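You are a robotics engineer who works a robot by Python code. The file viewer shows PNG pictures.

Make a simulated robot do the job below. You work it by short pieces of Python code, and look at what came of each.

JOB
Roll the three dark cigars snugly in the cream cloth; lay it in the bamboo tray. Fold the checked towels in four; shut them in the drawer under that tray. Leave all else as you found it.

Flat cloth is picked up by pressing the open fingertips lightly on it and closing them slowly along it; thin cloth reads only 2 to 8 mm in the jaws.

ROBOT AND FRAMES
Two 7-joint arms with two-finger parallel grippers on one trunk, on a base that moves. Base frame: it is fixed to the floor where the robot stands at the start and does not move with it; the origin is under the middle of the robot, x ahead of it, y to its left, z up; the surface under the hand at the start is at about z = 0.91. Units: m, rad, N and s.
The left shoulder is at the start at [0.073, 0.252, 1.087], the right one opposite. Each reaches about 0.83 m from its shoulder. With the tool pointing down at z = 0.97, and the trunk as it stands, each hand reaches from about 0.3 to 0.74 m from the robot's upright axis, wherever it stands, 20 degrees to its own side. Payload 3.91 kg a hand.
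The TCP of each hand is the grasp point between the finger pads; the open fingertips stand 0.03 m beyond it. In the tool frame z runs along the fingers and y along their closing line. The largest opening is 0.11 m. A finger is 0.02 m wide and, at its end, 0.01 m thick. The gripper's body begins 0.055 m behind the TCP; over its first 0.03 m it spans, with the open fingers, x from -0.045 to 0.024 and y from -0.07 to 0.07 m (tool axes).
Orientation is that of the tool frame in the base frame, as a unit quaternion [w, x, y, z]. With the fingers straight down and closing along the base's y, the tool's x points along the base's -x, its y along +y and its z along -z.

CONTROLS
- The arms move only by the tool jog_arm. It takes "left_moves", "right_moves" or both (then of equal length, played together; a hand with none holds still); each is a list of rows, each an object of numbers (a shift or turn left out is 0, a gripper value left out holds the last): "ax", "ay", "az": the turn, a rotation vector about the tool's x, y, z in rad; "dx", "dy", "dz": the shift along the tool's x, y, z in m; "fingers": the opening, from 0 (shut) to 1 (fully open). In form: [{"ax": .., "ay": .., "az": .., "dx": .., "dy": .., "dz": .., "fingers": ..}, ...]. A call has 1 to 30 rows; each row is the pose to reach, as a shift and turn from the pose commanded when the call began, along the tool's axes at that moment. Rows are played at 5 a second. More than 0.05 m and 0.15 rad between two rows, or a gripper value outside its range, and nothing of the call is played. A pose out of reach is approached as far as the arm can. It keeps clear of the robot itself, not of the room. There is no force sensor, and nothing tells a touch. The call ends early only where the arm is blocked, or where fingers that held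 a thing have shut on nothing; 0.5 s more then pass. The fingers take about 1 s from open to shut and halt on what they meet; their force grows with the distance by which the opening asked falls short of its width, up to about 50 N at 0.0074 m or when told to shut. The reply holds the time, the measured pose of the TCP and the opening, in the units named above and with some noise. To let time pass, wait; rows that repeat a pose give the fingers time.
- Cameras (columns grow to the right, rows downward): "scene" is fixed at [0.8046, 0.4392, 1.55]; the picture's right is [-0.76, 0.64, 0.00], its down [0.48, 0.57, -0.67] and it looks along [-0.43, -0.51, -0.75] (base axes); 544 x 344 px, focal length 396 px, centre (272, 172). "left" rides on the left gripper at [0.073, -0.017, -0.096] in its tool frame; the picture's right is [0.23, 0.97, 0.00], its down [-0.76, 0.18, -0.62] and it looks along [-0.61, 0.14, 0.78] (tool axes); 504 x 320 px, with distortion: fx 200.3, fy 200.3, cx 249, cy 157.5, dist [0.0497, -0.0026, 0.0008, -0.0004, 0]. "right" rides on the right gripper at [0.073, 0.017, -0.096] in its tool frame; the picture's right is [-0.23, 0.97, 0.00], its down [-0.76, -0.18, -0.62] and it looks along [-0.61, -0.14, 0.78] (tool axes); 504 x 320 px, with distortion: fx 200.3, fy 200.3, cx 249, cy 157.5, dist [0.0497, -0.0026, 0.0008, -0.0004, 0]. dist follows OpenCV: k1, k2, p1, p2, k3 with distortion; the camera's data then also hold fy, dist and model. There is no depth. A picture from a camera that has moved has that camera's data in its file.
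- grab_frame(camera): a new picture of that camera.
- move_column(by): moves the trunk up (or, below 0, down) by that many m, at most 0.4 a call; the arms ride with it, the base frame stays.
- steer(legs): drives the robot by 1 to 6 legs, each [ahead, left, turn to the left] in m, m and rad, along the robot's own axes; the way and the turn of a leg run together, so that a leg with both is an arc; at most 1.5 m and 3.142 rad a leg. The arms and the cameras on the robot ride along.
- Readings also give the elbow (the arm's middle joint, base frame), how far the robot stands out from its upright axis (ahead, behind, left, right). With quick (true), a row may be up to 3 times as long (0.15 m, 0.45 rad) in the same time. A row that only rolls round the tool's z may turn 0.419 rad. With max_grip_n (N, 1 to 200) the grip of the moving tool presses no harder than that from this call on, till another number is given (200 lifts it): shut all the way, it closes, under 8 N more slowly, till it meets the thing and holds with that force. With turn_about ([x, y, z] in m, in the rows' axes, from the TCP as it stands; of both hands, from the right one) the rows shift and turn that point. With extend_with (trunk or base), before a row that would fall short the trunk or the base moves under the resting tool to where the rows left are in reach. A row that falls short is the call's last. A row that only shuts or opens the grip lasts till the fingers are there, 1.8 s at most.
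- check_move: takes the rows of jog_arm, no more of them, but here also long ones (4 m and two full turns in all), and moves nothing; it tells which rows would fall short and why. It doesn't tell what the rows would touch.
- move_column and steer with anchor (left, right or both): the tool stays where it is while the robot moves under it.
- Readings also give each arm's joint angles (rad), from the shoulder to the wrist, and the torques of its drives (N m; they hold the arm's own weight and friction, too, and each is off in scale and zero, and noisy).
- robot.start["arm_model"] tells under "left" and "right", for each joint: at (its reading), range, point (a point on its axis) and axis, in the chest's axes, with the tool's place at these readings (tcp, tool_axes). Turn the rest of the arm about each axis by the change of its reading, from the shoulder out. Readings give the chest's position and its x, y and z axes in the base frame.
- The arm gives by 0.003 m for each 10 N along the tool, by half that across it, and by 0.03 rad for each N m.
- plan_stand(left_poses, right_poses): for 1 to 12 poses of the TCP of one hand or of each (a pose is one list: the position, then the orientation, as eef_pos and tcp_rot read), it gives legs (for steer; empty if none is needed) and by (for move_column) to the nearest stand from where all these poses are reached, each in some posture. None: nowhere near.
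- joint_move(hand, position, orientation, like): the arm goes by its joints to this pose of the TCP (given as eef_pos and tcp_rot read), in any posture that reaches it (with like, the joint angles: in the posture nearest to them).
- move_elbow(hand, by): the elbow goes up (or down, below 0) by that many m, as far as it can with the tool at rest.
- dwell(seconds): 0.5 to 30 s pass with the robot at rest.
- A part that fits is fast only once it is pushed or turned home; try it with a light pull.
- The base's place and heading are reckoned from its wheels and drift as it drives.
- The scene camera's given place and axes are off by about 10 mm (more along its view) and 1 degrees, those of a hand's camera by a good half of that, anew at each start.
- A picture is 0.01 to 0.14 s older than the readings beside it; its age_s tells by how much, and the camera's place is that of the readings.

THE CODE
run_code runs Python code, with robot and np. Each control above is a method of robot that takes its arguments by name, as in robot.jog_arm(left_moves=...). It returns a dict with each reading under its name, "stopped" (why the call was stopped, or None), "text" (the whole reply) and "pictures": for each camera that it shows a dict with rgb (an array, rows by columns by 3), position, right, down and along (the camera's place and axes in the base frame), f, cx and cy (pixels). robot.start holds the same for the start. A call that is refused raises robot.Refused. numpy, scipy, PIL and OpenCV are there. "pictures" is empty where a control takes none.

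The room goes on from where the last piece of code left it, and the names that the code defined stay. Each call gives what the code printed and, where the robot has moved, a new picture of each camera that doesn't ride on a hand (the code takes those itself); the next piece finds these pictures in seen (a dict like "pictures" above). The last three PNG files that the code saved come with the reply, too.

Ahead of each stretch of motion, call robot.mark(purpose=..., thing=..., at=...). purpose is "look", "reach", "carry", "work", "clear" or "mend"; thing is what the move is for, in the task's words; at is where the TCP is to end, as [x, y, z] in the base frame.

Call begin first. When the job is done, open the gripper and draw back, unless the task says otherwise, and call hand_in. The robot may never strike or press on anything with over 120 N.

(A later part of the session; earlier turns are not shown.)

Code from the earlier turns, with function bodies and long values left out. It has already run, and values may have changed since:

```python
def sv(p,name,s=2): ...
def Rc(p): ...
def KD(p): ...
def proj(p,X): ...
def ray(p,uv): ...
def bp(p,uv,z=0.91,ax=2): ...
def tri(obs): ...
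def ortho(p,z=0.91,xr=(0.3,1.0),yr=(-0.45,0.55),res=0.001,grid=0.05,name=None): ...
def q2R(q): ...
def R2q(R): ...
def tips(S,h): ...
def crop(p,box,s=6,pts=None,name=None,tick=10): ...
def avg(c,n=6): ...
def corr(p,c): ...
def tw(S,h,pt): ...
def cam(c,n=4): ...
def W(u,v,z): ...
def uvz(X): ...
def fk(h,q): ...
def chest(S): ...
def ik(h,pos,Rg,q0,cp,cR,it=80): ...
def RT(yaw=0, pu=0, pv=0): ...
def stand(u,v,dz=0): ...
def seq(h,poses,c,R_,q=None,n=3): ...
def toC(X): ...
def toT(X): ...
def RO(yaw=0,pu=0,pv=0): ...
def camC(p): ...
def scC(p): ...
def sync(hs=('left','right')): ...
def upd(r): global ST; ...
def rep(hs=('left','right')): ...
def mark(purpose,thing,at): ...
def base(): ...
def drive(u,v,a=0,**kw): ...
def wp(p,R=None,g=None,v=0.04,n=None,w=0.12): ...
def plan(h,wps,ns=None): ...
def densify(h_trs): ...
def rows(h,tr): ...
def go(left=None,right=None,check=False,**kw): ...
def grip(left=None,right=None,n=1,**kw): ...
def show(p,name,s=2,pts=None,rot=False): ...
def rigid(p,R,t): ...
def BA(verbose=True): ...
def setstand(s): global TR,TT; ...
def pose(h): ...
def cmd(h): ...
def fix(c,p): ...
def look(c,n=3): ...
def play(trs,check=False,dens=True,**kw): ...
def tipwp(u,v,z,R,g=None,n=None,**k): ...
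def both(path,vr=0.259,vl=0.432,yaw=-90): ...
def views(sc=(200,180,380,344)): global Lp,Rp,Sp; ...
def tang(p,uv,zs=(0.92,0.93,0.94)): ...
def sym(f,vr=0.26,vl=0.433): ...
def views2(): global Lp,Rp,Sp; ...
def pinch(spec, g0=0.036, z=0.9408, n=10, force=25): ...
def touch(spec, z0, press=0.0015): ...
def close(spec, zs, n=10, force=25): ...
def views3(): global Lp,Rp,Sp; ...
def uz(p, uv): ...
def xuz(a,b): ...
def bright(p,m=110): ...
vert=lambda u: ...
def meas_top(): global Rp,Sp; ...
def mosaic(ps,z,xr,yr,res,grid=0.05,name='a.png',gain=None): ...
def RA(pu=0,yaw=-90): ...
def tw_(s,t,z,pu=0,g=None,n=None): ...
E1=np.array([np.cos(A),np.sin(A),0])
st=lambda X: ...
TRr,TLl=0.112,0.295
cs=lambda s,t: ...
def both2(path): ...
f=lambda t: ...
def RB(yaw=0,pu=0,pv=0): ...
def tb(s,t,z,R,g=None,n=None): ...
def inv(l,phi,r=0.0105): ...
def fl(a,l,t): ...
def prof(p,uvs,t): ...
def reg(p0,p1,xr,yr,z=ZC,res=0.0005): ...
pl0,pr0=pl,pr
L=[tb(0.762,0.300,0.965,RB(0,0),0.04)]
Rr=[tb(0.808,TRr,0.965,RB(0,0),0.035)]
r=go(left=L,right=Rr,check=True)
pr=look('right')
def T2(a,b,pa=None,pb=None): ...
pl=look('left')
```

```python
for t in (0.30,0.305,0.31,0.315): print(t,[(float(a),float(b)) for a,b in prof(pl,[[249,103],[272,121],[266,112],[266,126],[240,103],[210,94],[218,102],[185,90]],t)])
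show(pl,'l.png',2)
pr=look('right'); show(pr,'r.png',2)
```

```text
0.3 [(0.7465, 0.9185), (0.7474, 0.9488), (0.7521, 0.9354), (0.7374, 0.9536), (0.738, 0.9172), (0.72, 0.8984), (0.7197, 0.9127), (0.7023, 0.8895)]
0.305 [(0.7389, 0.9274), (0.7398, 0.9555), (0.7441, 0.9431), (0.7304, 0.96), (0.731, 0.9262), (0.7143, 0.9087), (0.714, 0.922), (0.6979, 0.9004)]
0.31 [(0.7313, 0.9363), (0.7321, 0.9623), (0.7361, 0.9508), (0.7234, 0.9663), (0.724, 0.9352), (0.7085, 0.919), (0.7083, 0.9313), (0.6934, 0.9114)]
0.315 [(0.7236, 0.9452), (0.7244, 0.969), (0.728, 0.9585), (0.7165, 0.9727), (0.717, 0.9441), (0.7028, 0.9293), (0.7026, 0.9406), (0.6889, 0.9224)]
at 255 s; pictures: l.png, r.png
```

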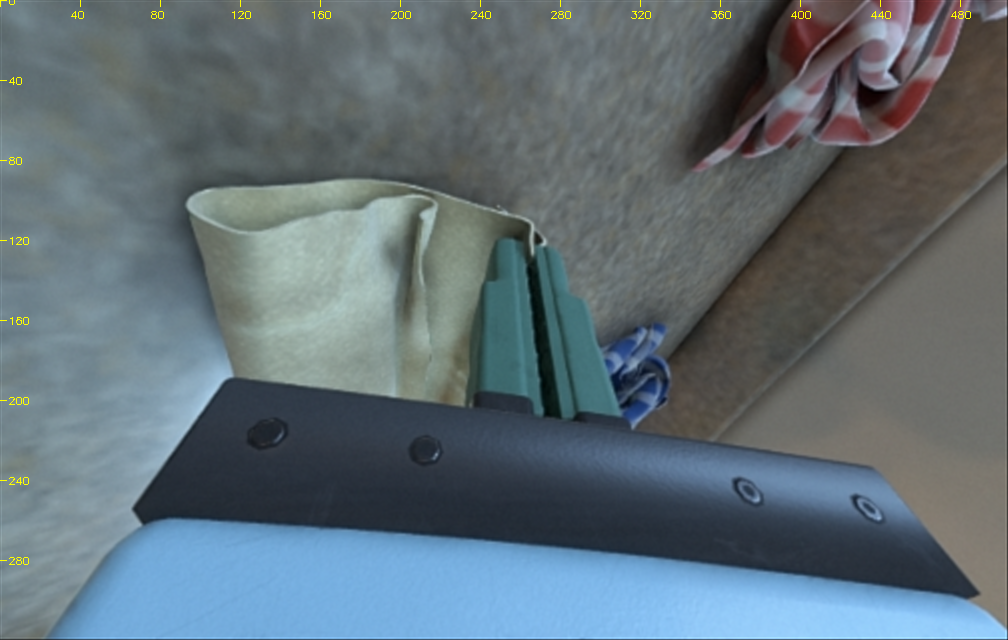

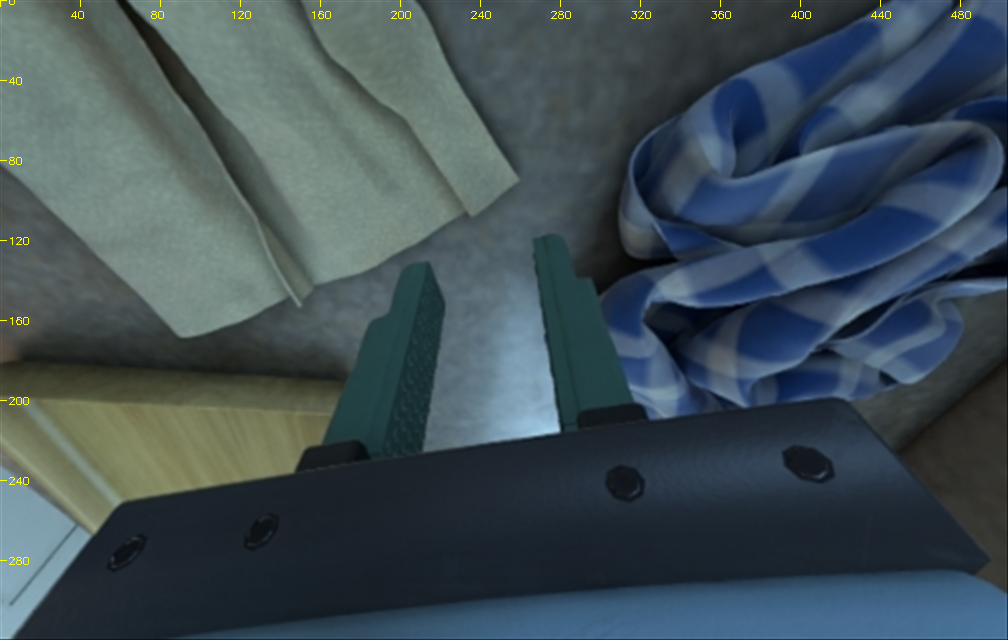

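```python
go(left=[tb(0.742,0.297,0.948,RB(0,-40),0,3),tb(0.738,0.297,0.941,RB(0,-40),0,2),tb(0.727,0.297,0.932,RB(0,-40),0,3),tb(0.724,0.297,0.926,RB(0,-40),0,2)])
pl=look('left'); rep(['left'])
crop(pl,(170,40,350,220),6,name='l.png')
```

```text
left at [0.6027 0.4719 0.9493] err [0.5 0.6 0.3] rot [-0.1 -0.1 -0. ] gap 0.0026 q [ 2.58  0.33 -2.04  2.11  1.16 -1.39  0.52] tau [15.14, -0.46, 6.51, -1.86, -0.63, -0.28, 0.0]
clock 256.9
at 257 s; pictures: scene, l.png
```

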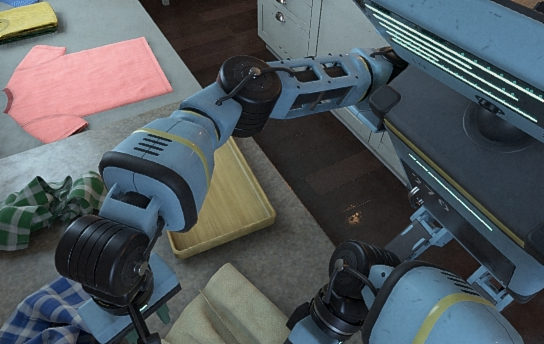

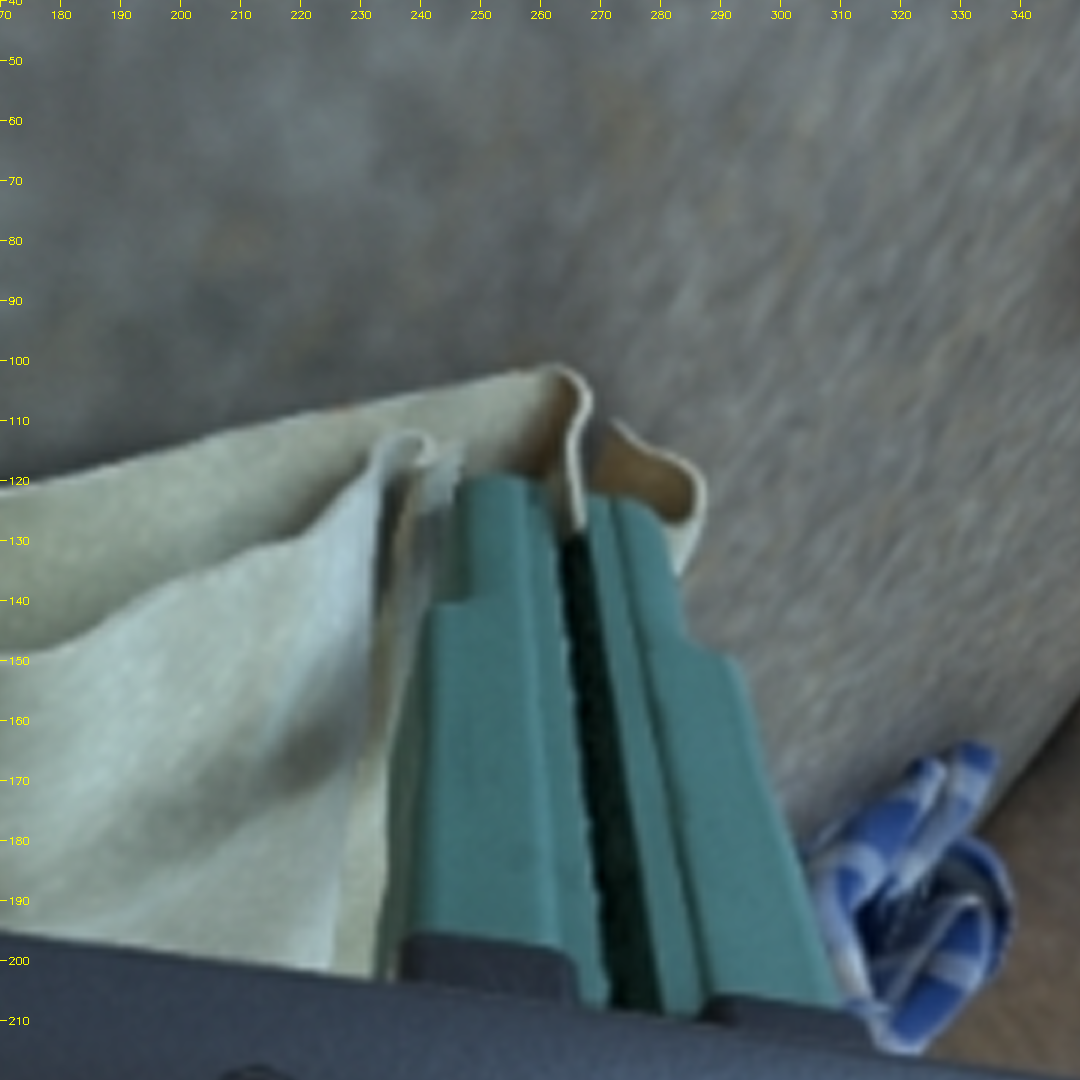

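```python
go(left=[tb(0.725,0.297,0.931,RB(0,-38),0.014,3),tb(0.722,0.297,0.95,RB(0,-25),0.02,2),tb(0.742,0.297,0.965,RB(0,0),0.034,3)])
pl0=pl; pl=look('left'); rep(['left'])
crop(pl,(170,40,350,220),6,name='l.png')
```

```text
left at [0.6385 0.482  0.995 ] err [ 0.3  0.8 -0. ] rot [-0.4  0.2 -0.2] gap 0.0339 q [ 2.48  0.4  -1.82  1.54  1.93 -1.48 -0.23] tau [18.87, -1.1, 7.74, -2.09, -0.11, 0.08, 0.05]
clock 259.0
at 259 s; pictures: scene, l.png
```

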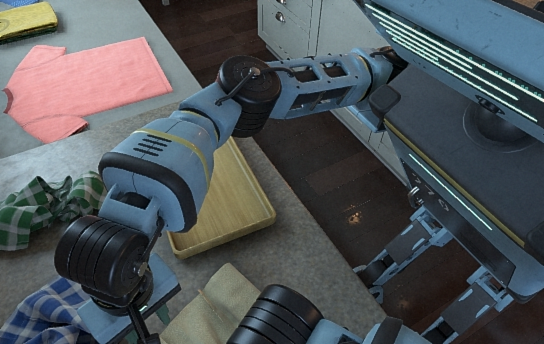

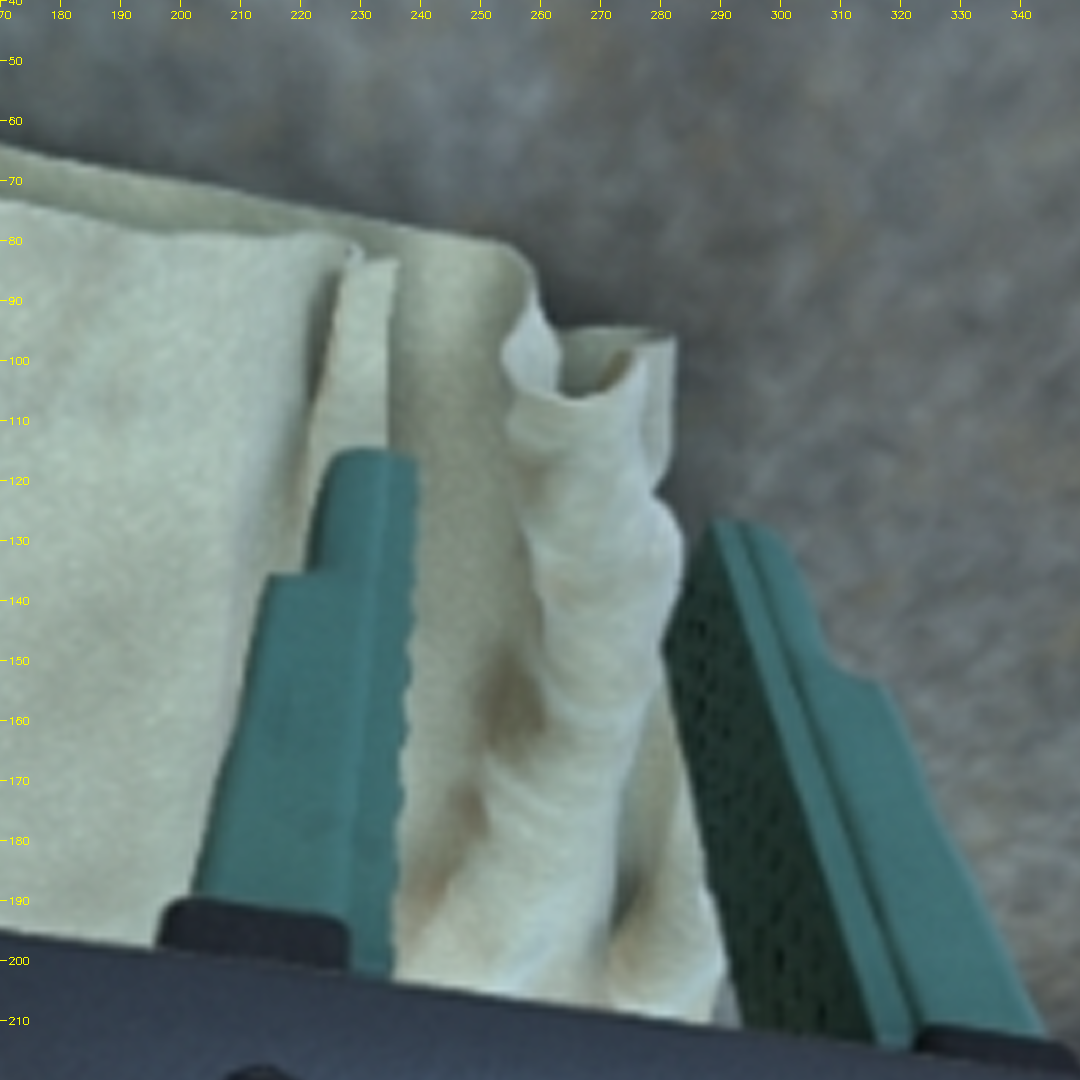

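```python
pl=look('left',8)
crop(pl,(240,70,300,135),16,name='l.png')
print(st(bp(pl,[[282,96],[281,118],[263,95],[279,122],[256,80]],0.913)))
print([(float(a),float(b)) for a,b in prof(pl,[[256,81],[259,90],[262,100],[262,105],[267,106],[272,104],[275,99],[277,98]],0.305)])
```

```text
[[0.7614, 0.309], [0.7675, 0.2877], [0.7443, 0.3062], [0.7669, 0.2831], [0.735, 0.3176]]
[(0.7391, 0.8752), (0.7414, 0.8993), (0.7433, 0.9219), (0.7428, 0.9324), (0.7471, 0.9323), (0.752, 0.926), (0.756, 0.9132), (0.7583, 0.9098)]
at 259 s; pictures: l.png
```

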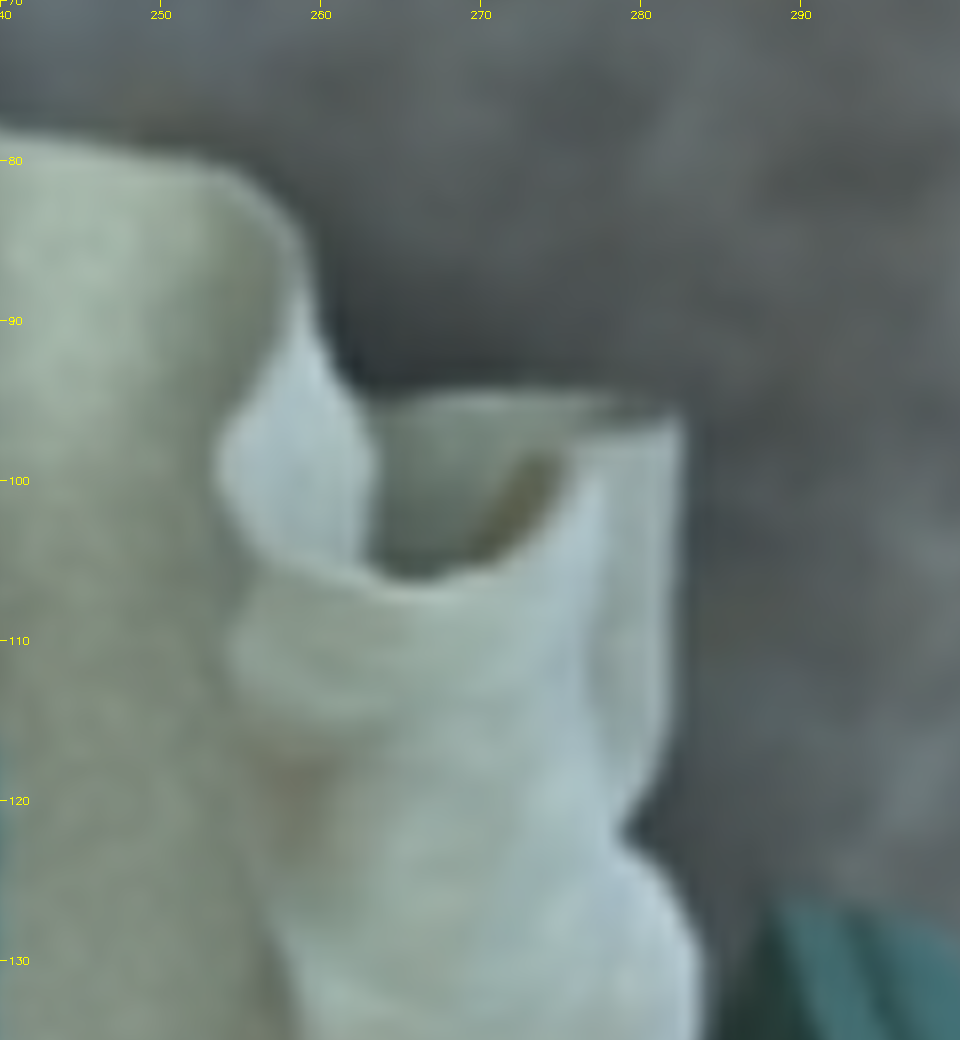

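```python
pr=look('right'); crop(pr,(60,0,300,180),4,name='r.png'); ps=look('scene'); crop(ps,(130,230,310,344),6,name='s.png')
print(st(bp(pr,[[259,90],[235,108],[215,20],[156,144],[92,168]],0.914)))
```

```text
[[0.8243, 0.1244], [0.8001, 0.1132], [0.8036, 0.1785], [0.7121, 0.0932], [0.6312, 0.0796]]
at 259 s; pictures: r.png, s.png
```

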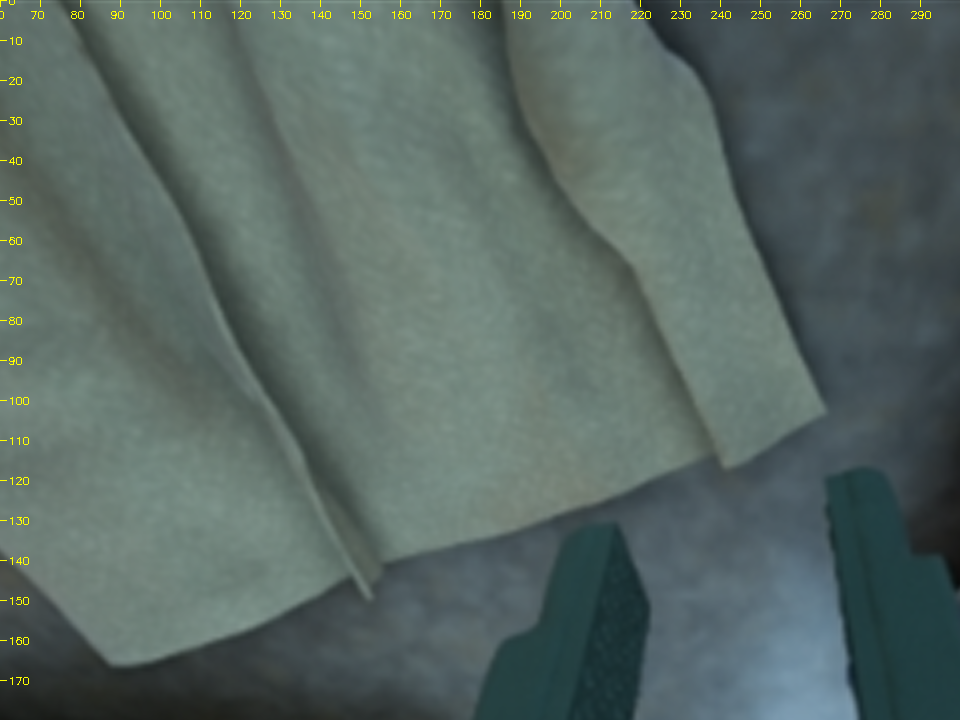

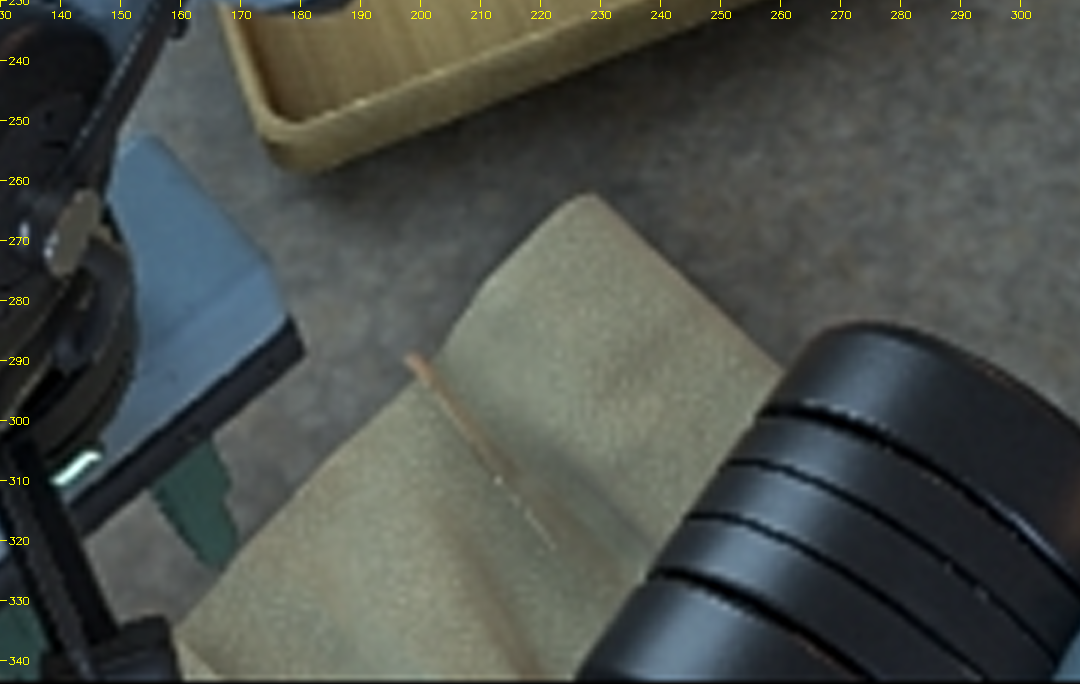

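```python
print(st(bp(pr,[[267,103],[242,117],[249,60],[218,66],[238,25]],0.914)))
mark('reach','cream cloth',[*cs(0.79,0.21),0.943])
RR=RB(8,4); RL=RB(0,0)
pR=np.array(cs(0.8205,0.123)); pL=np.array(cs(0.765,0.298))
offR=-0.03*RR[:2,2]
L=[wp([*cs(0.772,0.298),0.975],RL,0.032,n=3),wp([*cs(0.771,0.298),0.957],RL,0.032,n=2),wp([*pL,0.946],RL,0.032,n=3)]
Rr=[wp([*(pR+offR),0.975],RR,0.03,n=3),wp([*(pR+offR),0.957],RR,0.03,n=2),wp([*(pR+offR),0.948],RR,0.03,n=3)]
r=go(left=L,right=Rr,check=True); print(r['text'][:300])
if 'every row' in r['text']:
    go(left=L,right=Rr)
    zs=touch({'left':(pL,RL,0.032),'right':(pR+offR,RR,0.03)},{'left':0.9415,'right':0.943}); print(zs)
pl=look('left'); pr=look('right'); rep()
crop(pl,(190,60,350,200),6,name='l.png'); crop(pr,(150,30,330,180),6,name='r.png')
```

```text
[[0.8291, 0.1114], [0.8041, 0.1031], [0.8211, 0.149], [0.7962, 0.1502], [0.8184, 0.1724]]
8 rows: every row is in reach
every row is in reach
left cmd 0.9415 give 1.9 mm
right cmd 0.9430 give 1.7 mm
{'left': np.float64(0.9418634731921516), 'right': np.float64(0.9432253657295114)}
left at [0.6604 0.4888 0.9434] err [0.3 0.6 1.9] rot [ 0.3 -0.  -0. ] gap 0.031 q [ 2.4   0.38 -1.87  1.48  1.85 -1.42 -0.27] tau [17.02, -0.74, 6.32, -1.87, -0.11, 0.09, -0.05]
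right at [0.7618 0.3349 0.9447] err [0.2 0.5 1.7] rot [ 0.  -0.2  0.1] gap 0.0319 q [ 2.26 -0.09 -1.85  0.49 -1.22  1.63 -1.41] tau [19.95, 1.42, 2.67, -1.73, 0.02, 0.21, 0.03]
clock 261.5
at 262 s; pictures: scene, l.png, r.png
```

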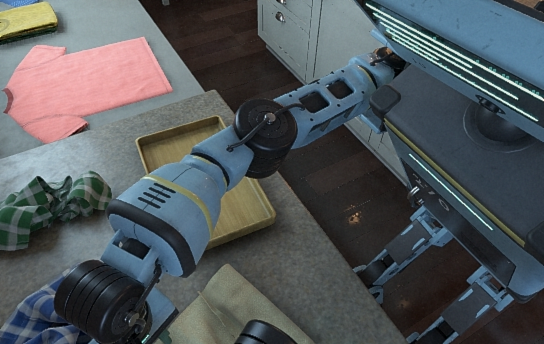

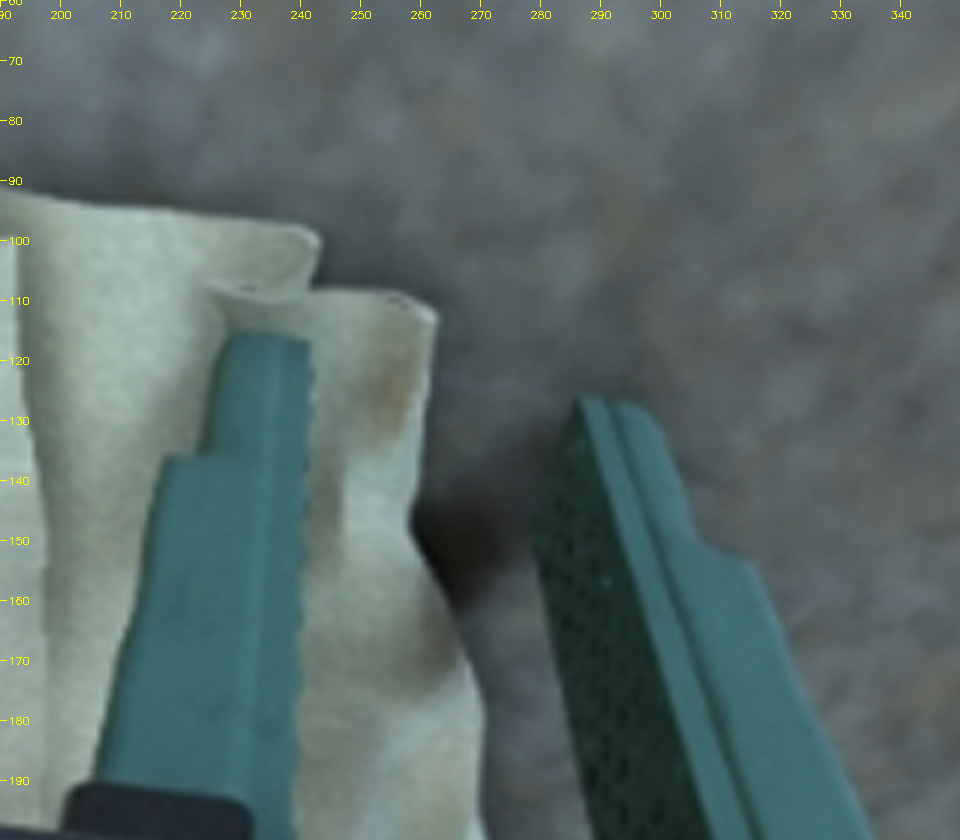

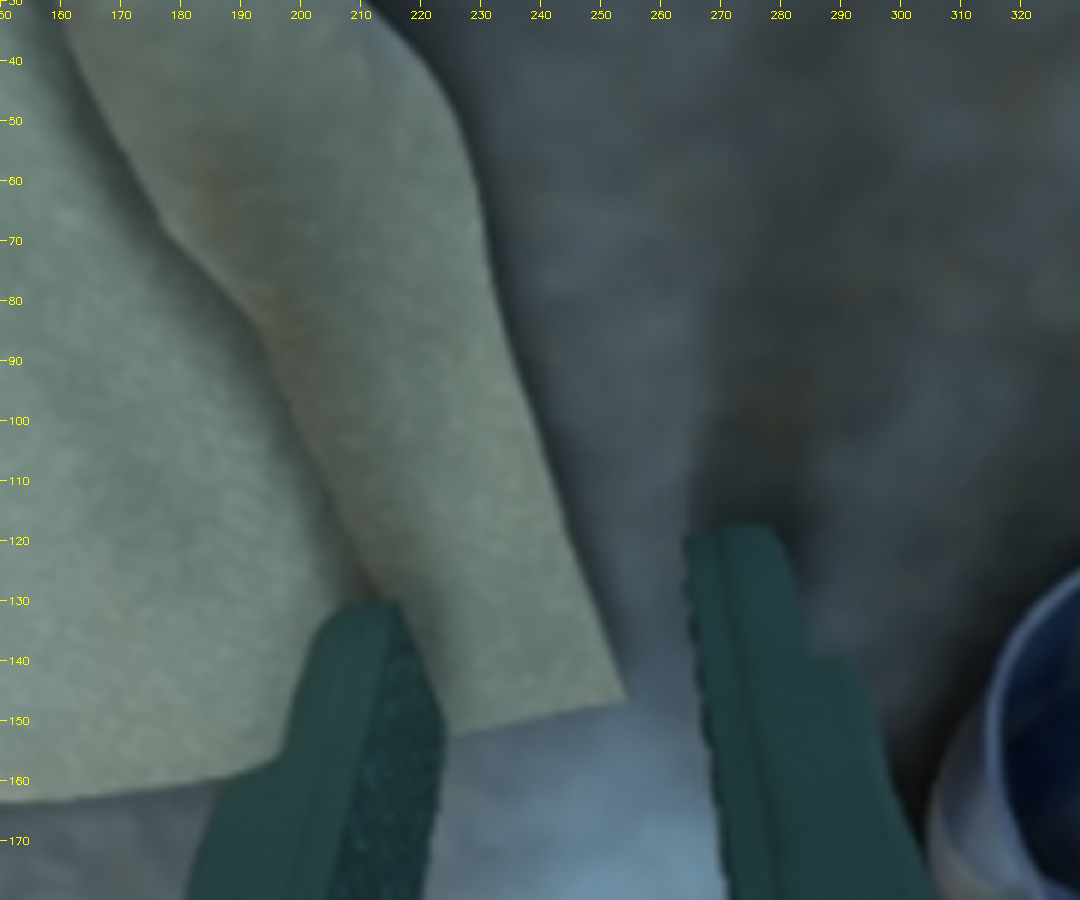

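```python
eR=RR[:2,1]*np.sign(RR[:2,1]@E1[:2]); 
close({'left':tuple(-0.0155*E1[:2]),'right':tuple(-0.015*eR)},zs,n=10)
pl=look('left'); pr=look('right')
crop(pl,(190,60,350,200),6,name='l.png'); crop(pr,(150,30,330,180),6,name='r.png')
```

```text
left at [0.6459 0.4846 0.9435] err [0.8 0.6 1.6] rot [ 0.1 -0.1  0.2] gap 0.0026 q [ 2.4   0.4  -1.86  1.55  1.85 -1.41 -0.22] tau [16.98, -1.14, 6.47, -1.64, 0.07, 0.03, 0.0]
right at [0.748  0.3296 0.9447] err [0.1 1.1 1.5] rot [ 0.1 -0.3  0.1] gap 0.0017 q [ 2.29  0.02 -1.84  0.72 -1.22  1.59 -1.3 ] tau [19.47, 1.24, 4.0, -1.41, 0.04, 0.38, 0.05]
clock 264.3
at 264 s; pictures: scene, l.png, r.png
```

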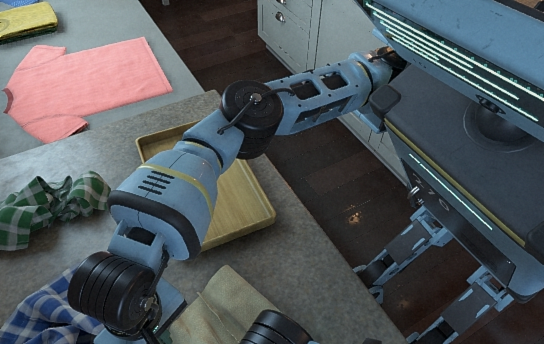

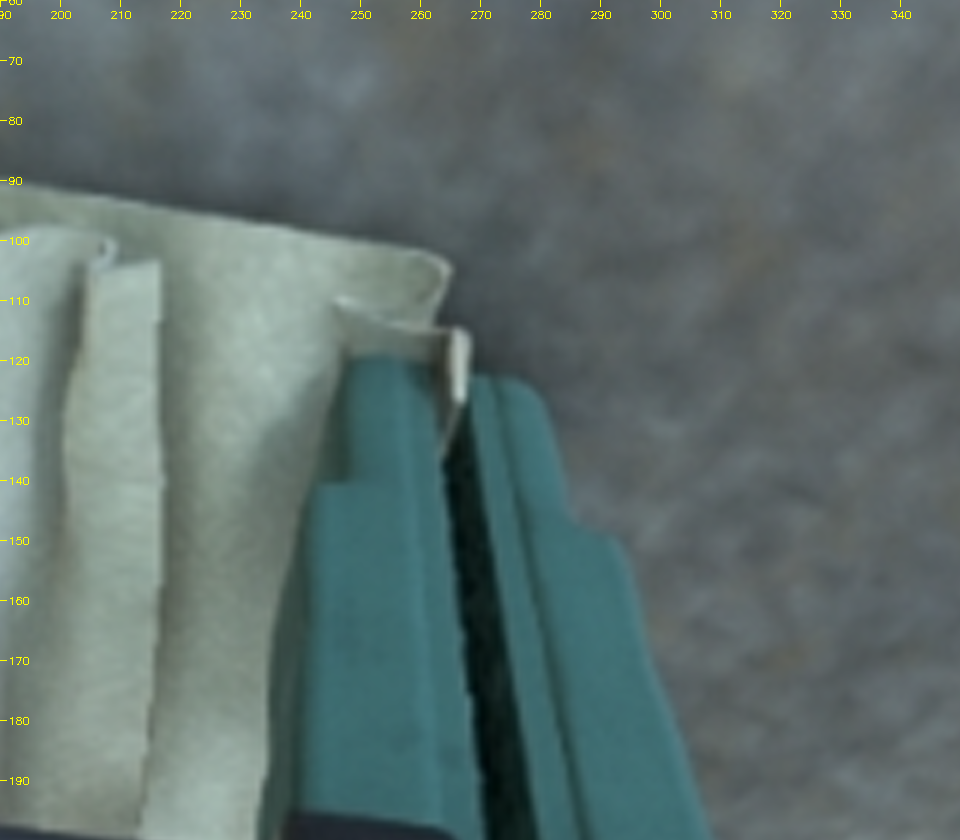

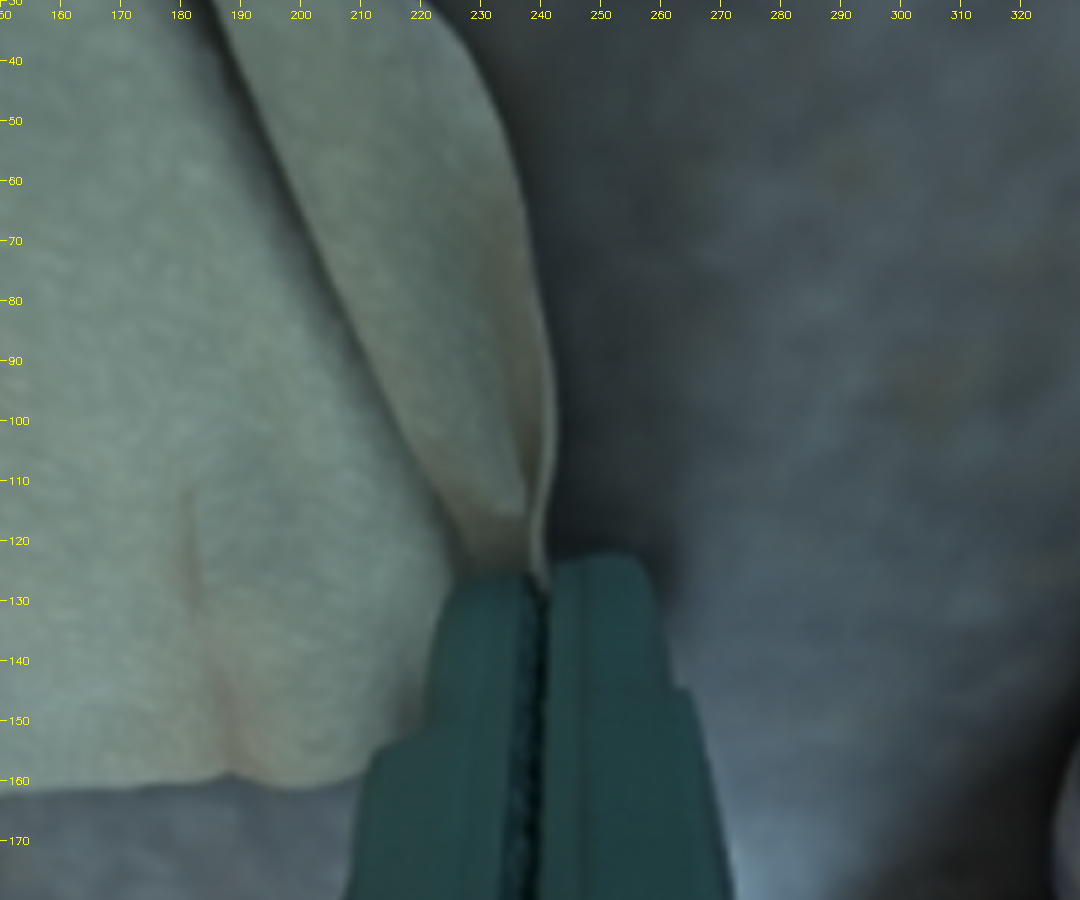

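```python
H=0.685
mark('work','cream cloth',[*cs(0.70,0.2),1.05])
def arc(phis,lL,lR,tL,tR,lean,n=3,r=0.012):
    L=[];Rr=[]
    for i,ph in enumerate(phis):
        g=lambda x:x[i] if hasattr(x,'__len__') else x
        s,z=inv(g(lL),ph,r); L.append(tb(s,g(tL),z,RB(0,g(lean)),0,g(n)))
        s,z=inv(g(lR),ph,r); Rr.append(tb(s,g(tR),z,RB(0,g(lean)),0,g(n)))
    return L,Rr
L,Rr=arc([15,35,55,75],[0.072,0.085,0.093,0.097],[0.124,0.127,0.129,0.130],[0.298,0.299,0.299,0.299],[0.118,0.112,0.108,0.106],0)
r=go(left=L,right=Rr,check=True); print(r['text'][:300])
if 'every row' in r['text']: go(left=L,right=Rr)
pl=look('left'); pr=look('right'); ps=look('scene'); rep()
crop(pl,(130,20,350,200),5,name='l.png'); show(pr,'r.png',2); crop(ps,(130,230,310,344),6,name='s.png')
```

```text
12 rows: every row is in reach
every row is in reach
left at [0.6143 0.4768 1.0295] err [0.2 0.1 0. ] rot [-0.2 -0.  -0. ] gap 0.0026 q [ 2.55  0.42 -1.79  1.61  1.98 -1.52 -0.17] tau [17.01, 0.37, 6.89, -3.05, 0.0, -0.54, -0.03]
right at [0.6734 0.2938 1.062 ] err [0.4 1.1 0.7] rot [ 0.2  0.3 -0. ] gap 0.0017 q [ 2.56  0.31 -1.8   1.28 -1.13  1.62 -0.9 ] tau [20.43, 2.77, 5.5, -3.79, -0.39, 0.58, 0.08]
clock 267.2
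at 267 s; pictures: scene, l.png, r.png, s.png
```

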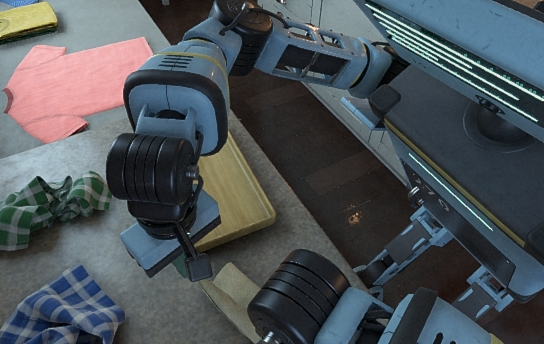

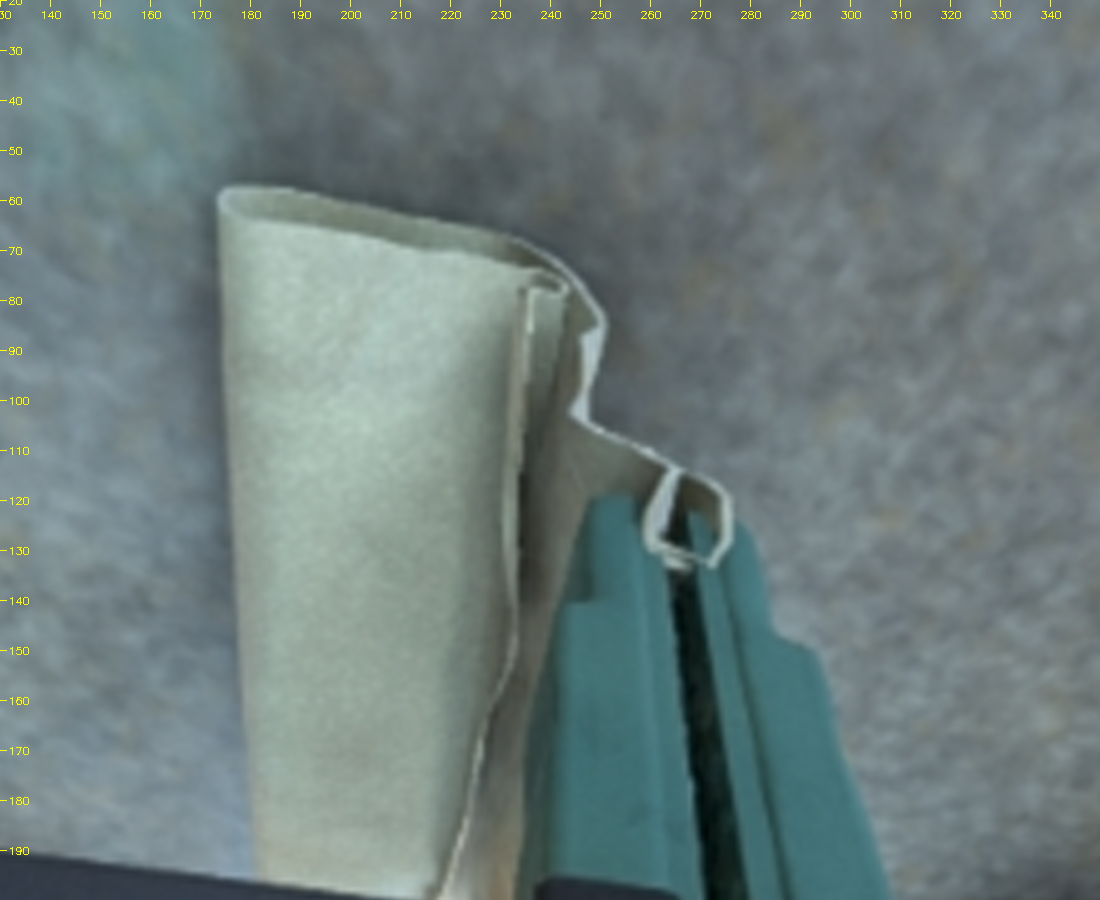

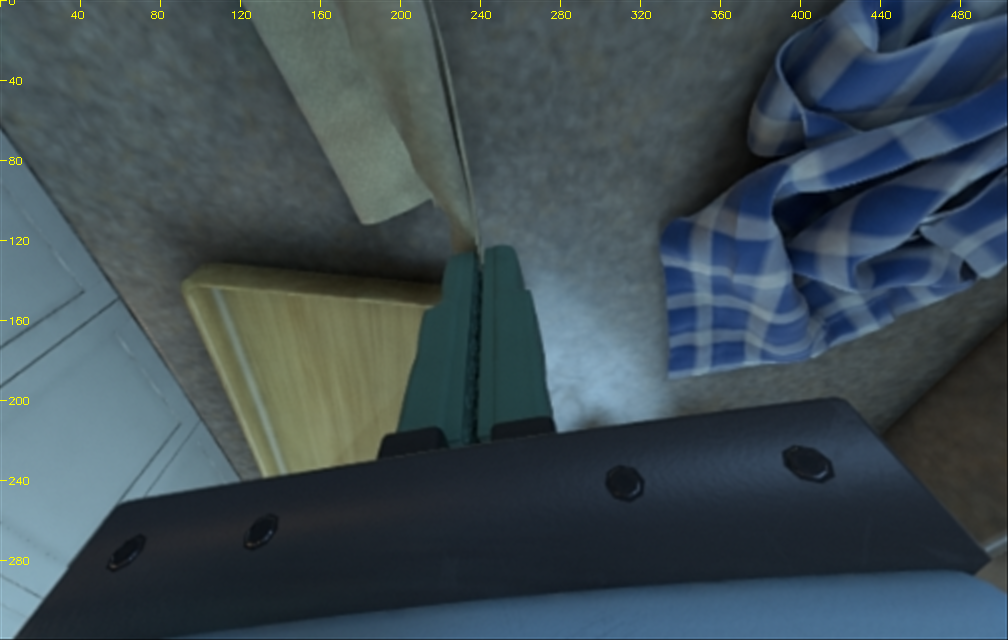

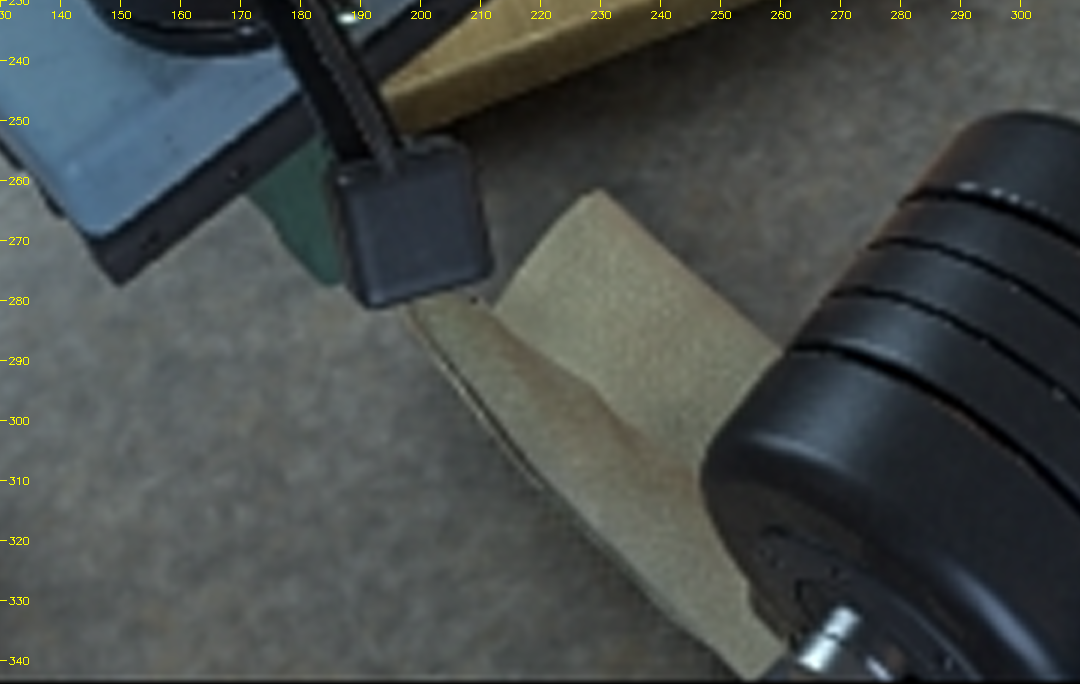

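```python
def folds():
    return st(bp(ps,[[229,262]],0.92))
print('before: left fold',st(bp(pl,[[174,60]],0.919)),' right',st(bp(pr,[[183,111],[128,0]],0.921)))
L,Rr=arc([90,105,120],[0.104,0.109,0.112],[0.133,0.135,0.136],0.299,0.106,[0,-5,-10])
r=go(left=L,right=Rr,check=True); print(r['text'][:300])
if 'every row' in r['text']: go(left=L,right=Rr)
pl=look('left'); pr=look('right'); ps=look('scene'); rep()
crop(pl,(130,20,350,200),5,name='l.png'); show(pr,'r.png',2); crop(ps,(150,210,330,344),6,name='s.png')
```

```text
before: left fold [[0.635, 0.3108]]  right [[0.644, 0.0926], [0.6424, 0.1995]]
9 rows: every row is in reach
every row is in reach
left at [0.5454 0.4586 1.0352] err [-0.3  0.5  0.4] rot [-0.1  0.1  0. ] gap 0.0026 q [ 2.64  0.44 -1.76  1.94  1.87 -1.47  0.14] tau [14.65, -0.46, 6.24, -3.31, -0.1, -0.42, -0.02]
right at [0.5848 0.2702 1.0558] err [0.1 1.5 0.3] rot [ 0.1 -0.   0.2] gap 0.0017 q [ 2.68  0.58 -1.79  1.87 -1.23  1.44 -0.59] tau [15.36, -0.38, 6.31, -4.06, -0.26, 0.56, -0.03]
clock 269.6
at 270 s; pictures: scene, l.png, r.png, s.png
```

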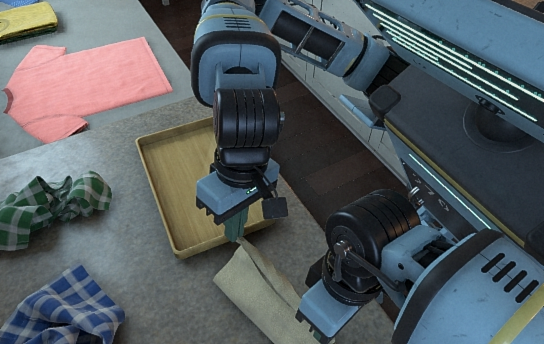

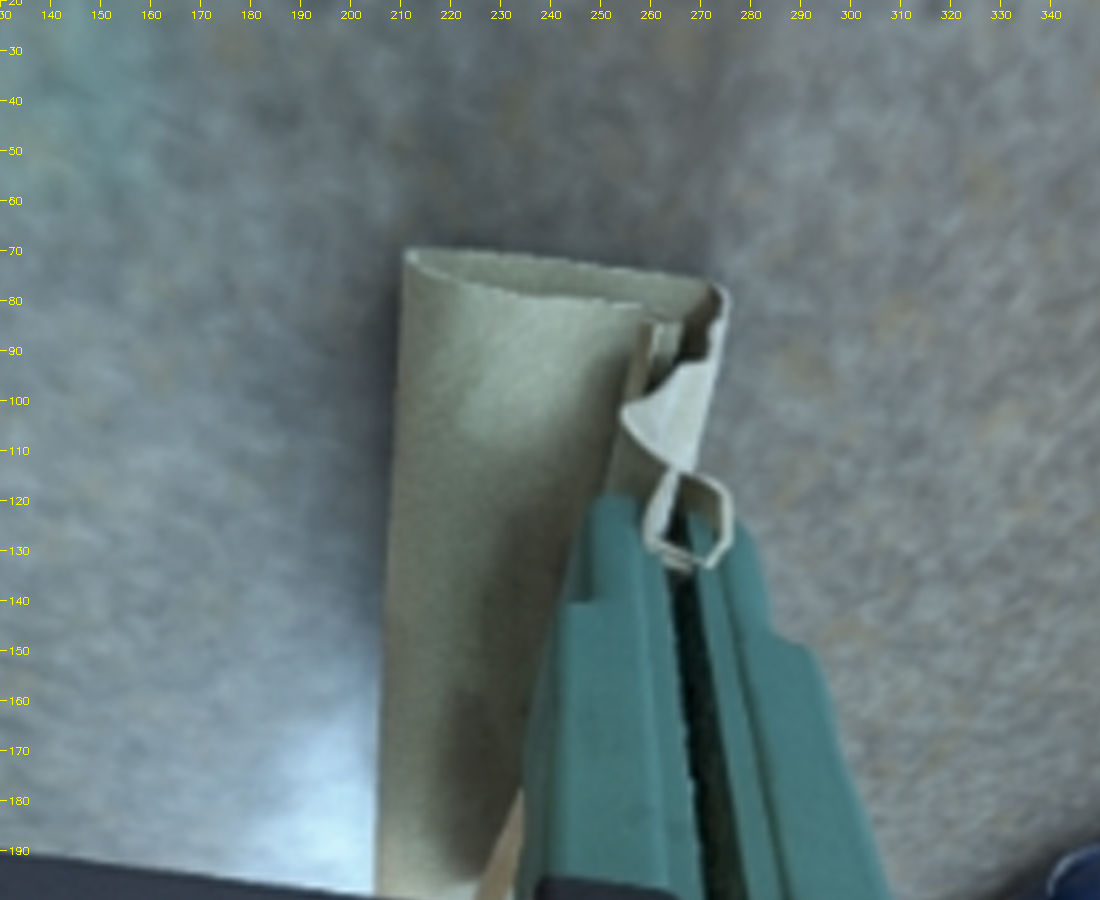

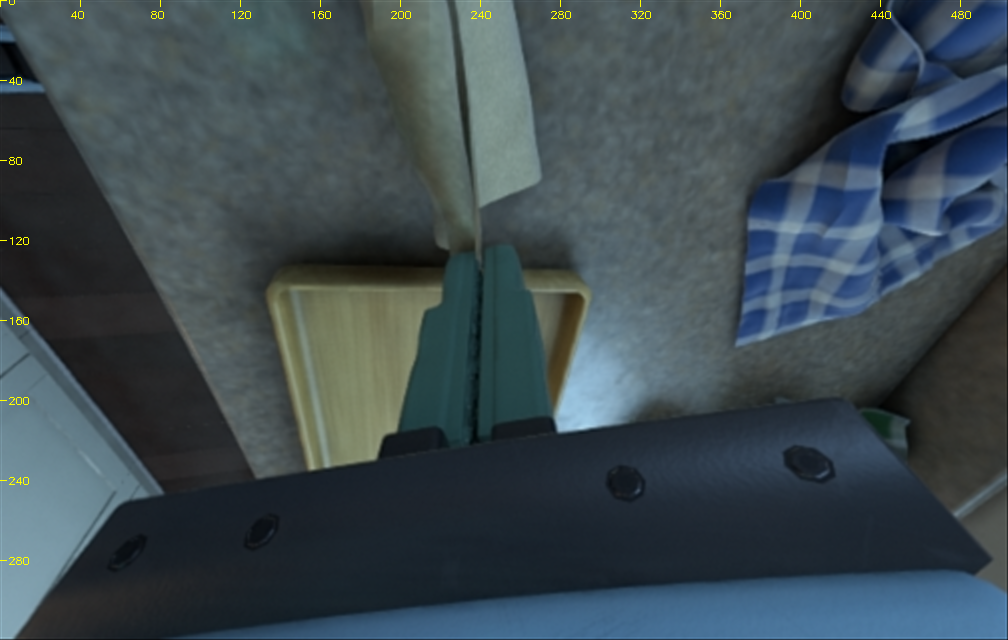

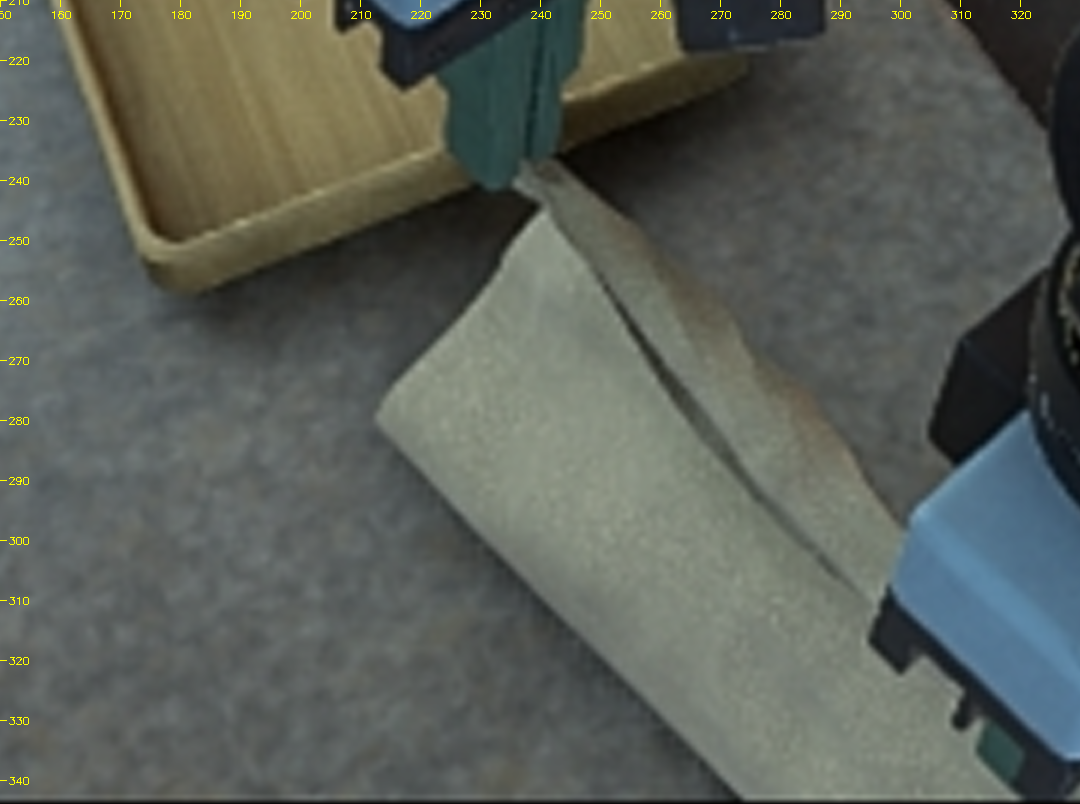

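```python
print('left rear',st(bp(pl,[[211,71],[208,130],[205,195]],0.921)),'front',st(bp(pl,[[275,78]],0.919)))
print('right front',st(bp(pr,[[270,90],[263,40],[256,0]],0.921)))
print('scene front',st(bp(ps,[[212.5,280],[240,310],[273,343]],0.92)))
for h in('left','right'):
    p,R=pose(h); print(h,st(np.array([p+0.03*R[:,2]])),(p+0.03*R[:,2])[2])
print([(float(a),float(b)) for a,b in prof(pl,[[211,71],[222,77],[258,81],[266,84],[275,78],[274,85],[272,92],[264,93],[254,102],[260,111],[266,114],[275,120],[273,132],[259,128]],0.311)])
```

```text
left rear [[0.6178, 0.3106], [0.6208, 0.2444], [0.6271, 0.1275]] front [[0.6834, 0.3141]]
right front [[0.6857, 0.0949], [0.6864, 0.1454], [0.6855, 0.1766]]
scene front [[0.6858, 0.0969], [0.6872, 0.1683], [0.6855, 0.2419]]
left [[0.6517, 0.2995]] 1.0056110644602165
right [[0.6405, 0.1075]] 1.026288168631889
[(0.6178, 0.9222), (0.6273, 0.9336), (0.6637, 0.9275), (0.671, 0.9324), (0.6876, 0.9082), (0.6798, 0.9314), (0.6721, 0.9514), (0.663, 0.9568), (0.6492, 0.979), (0.651, 0.9935), (0.6548, 0.9971), (0.6597, 1.0047), (0.6535, 1.0211), (0.6448, 1.0179)]
at 270 s; pictures: none, as the robot has not moved
```

```python
H=0.673
mark('work','cream cloth',[*cs(0.58,0.2),0.955])
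L,Rr=arc([125,140,155,168],0.105,0.127,0.299,0.106,[-15,-22,-28,-32])
r=go(left=L,right=Rr,check=True); print(r['text'][:300])
if 'every row' in r['text']: go(left=L,right=Rr)
pl=look('left'); pr=look('right'); ps=look('scene'); rep()
crop(pl,(170,20,390,200),5,name='l.png'); show(pr,'r.png',2); crop(ps,(170,210,350,344),6,name='s.png')
```

```text
12 rows: every row is in reach
every row is in reach
left at [0.492  0.4438 0.9754] err [-0.2  0.2 -0.3] rot [-0. -0. -0.] gap 0.0026 q [ 2.63  0.27 -1.83  2.31  1.44 -1.5   0.7 ] tau [13.81, 1.09, 5.07, -1.86, -0.19, -0.73, 0.05]
right at [0.5227 0.253  0.9806] err [0.6 1.3 0.4] rot [0.1 0.2 0.1] gap 0.0017 q [ 2.59  0.78 -1.85  2.45 -1.86  1.26 -0.09] tau [12.13, -0.21, 6.12, -2.35, -0.62, 0.62, -0.03]
clock 272.7
at 273 s; pictures: scene, l.png, r.png, s.png
```

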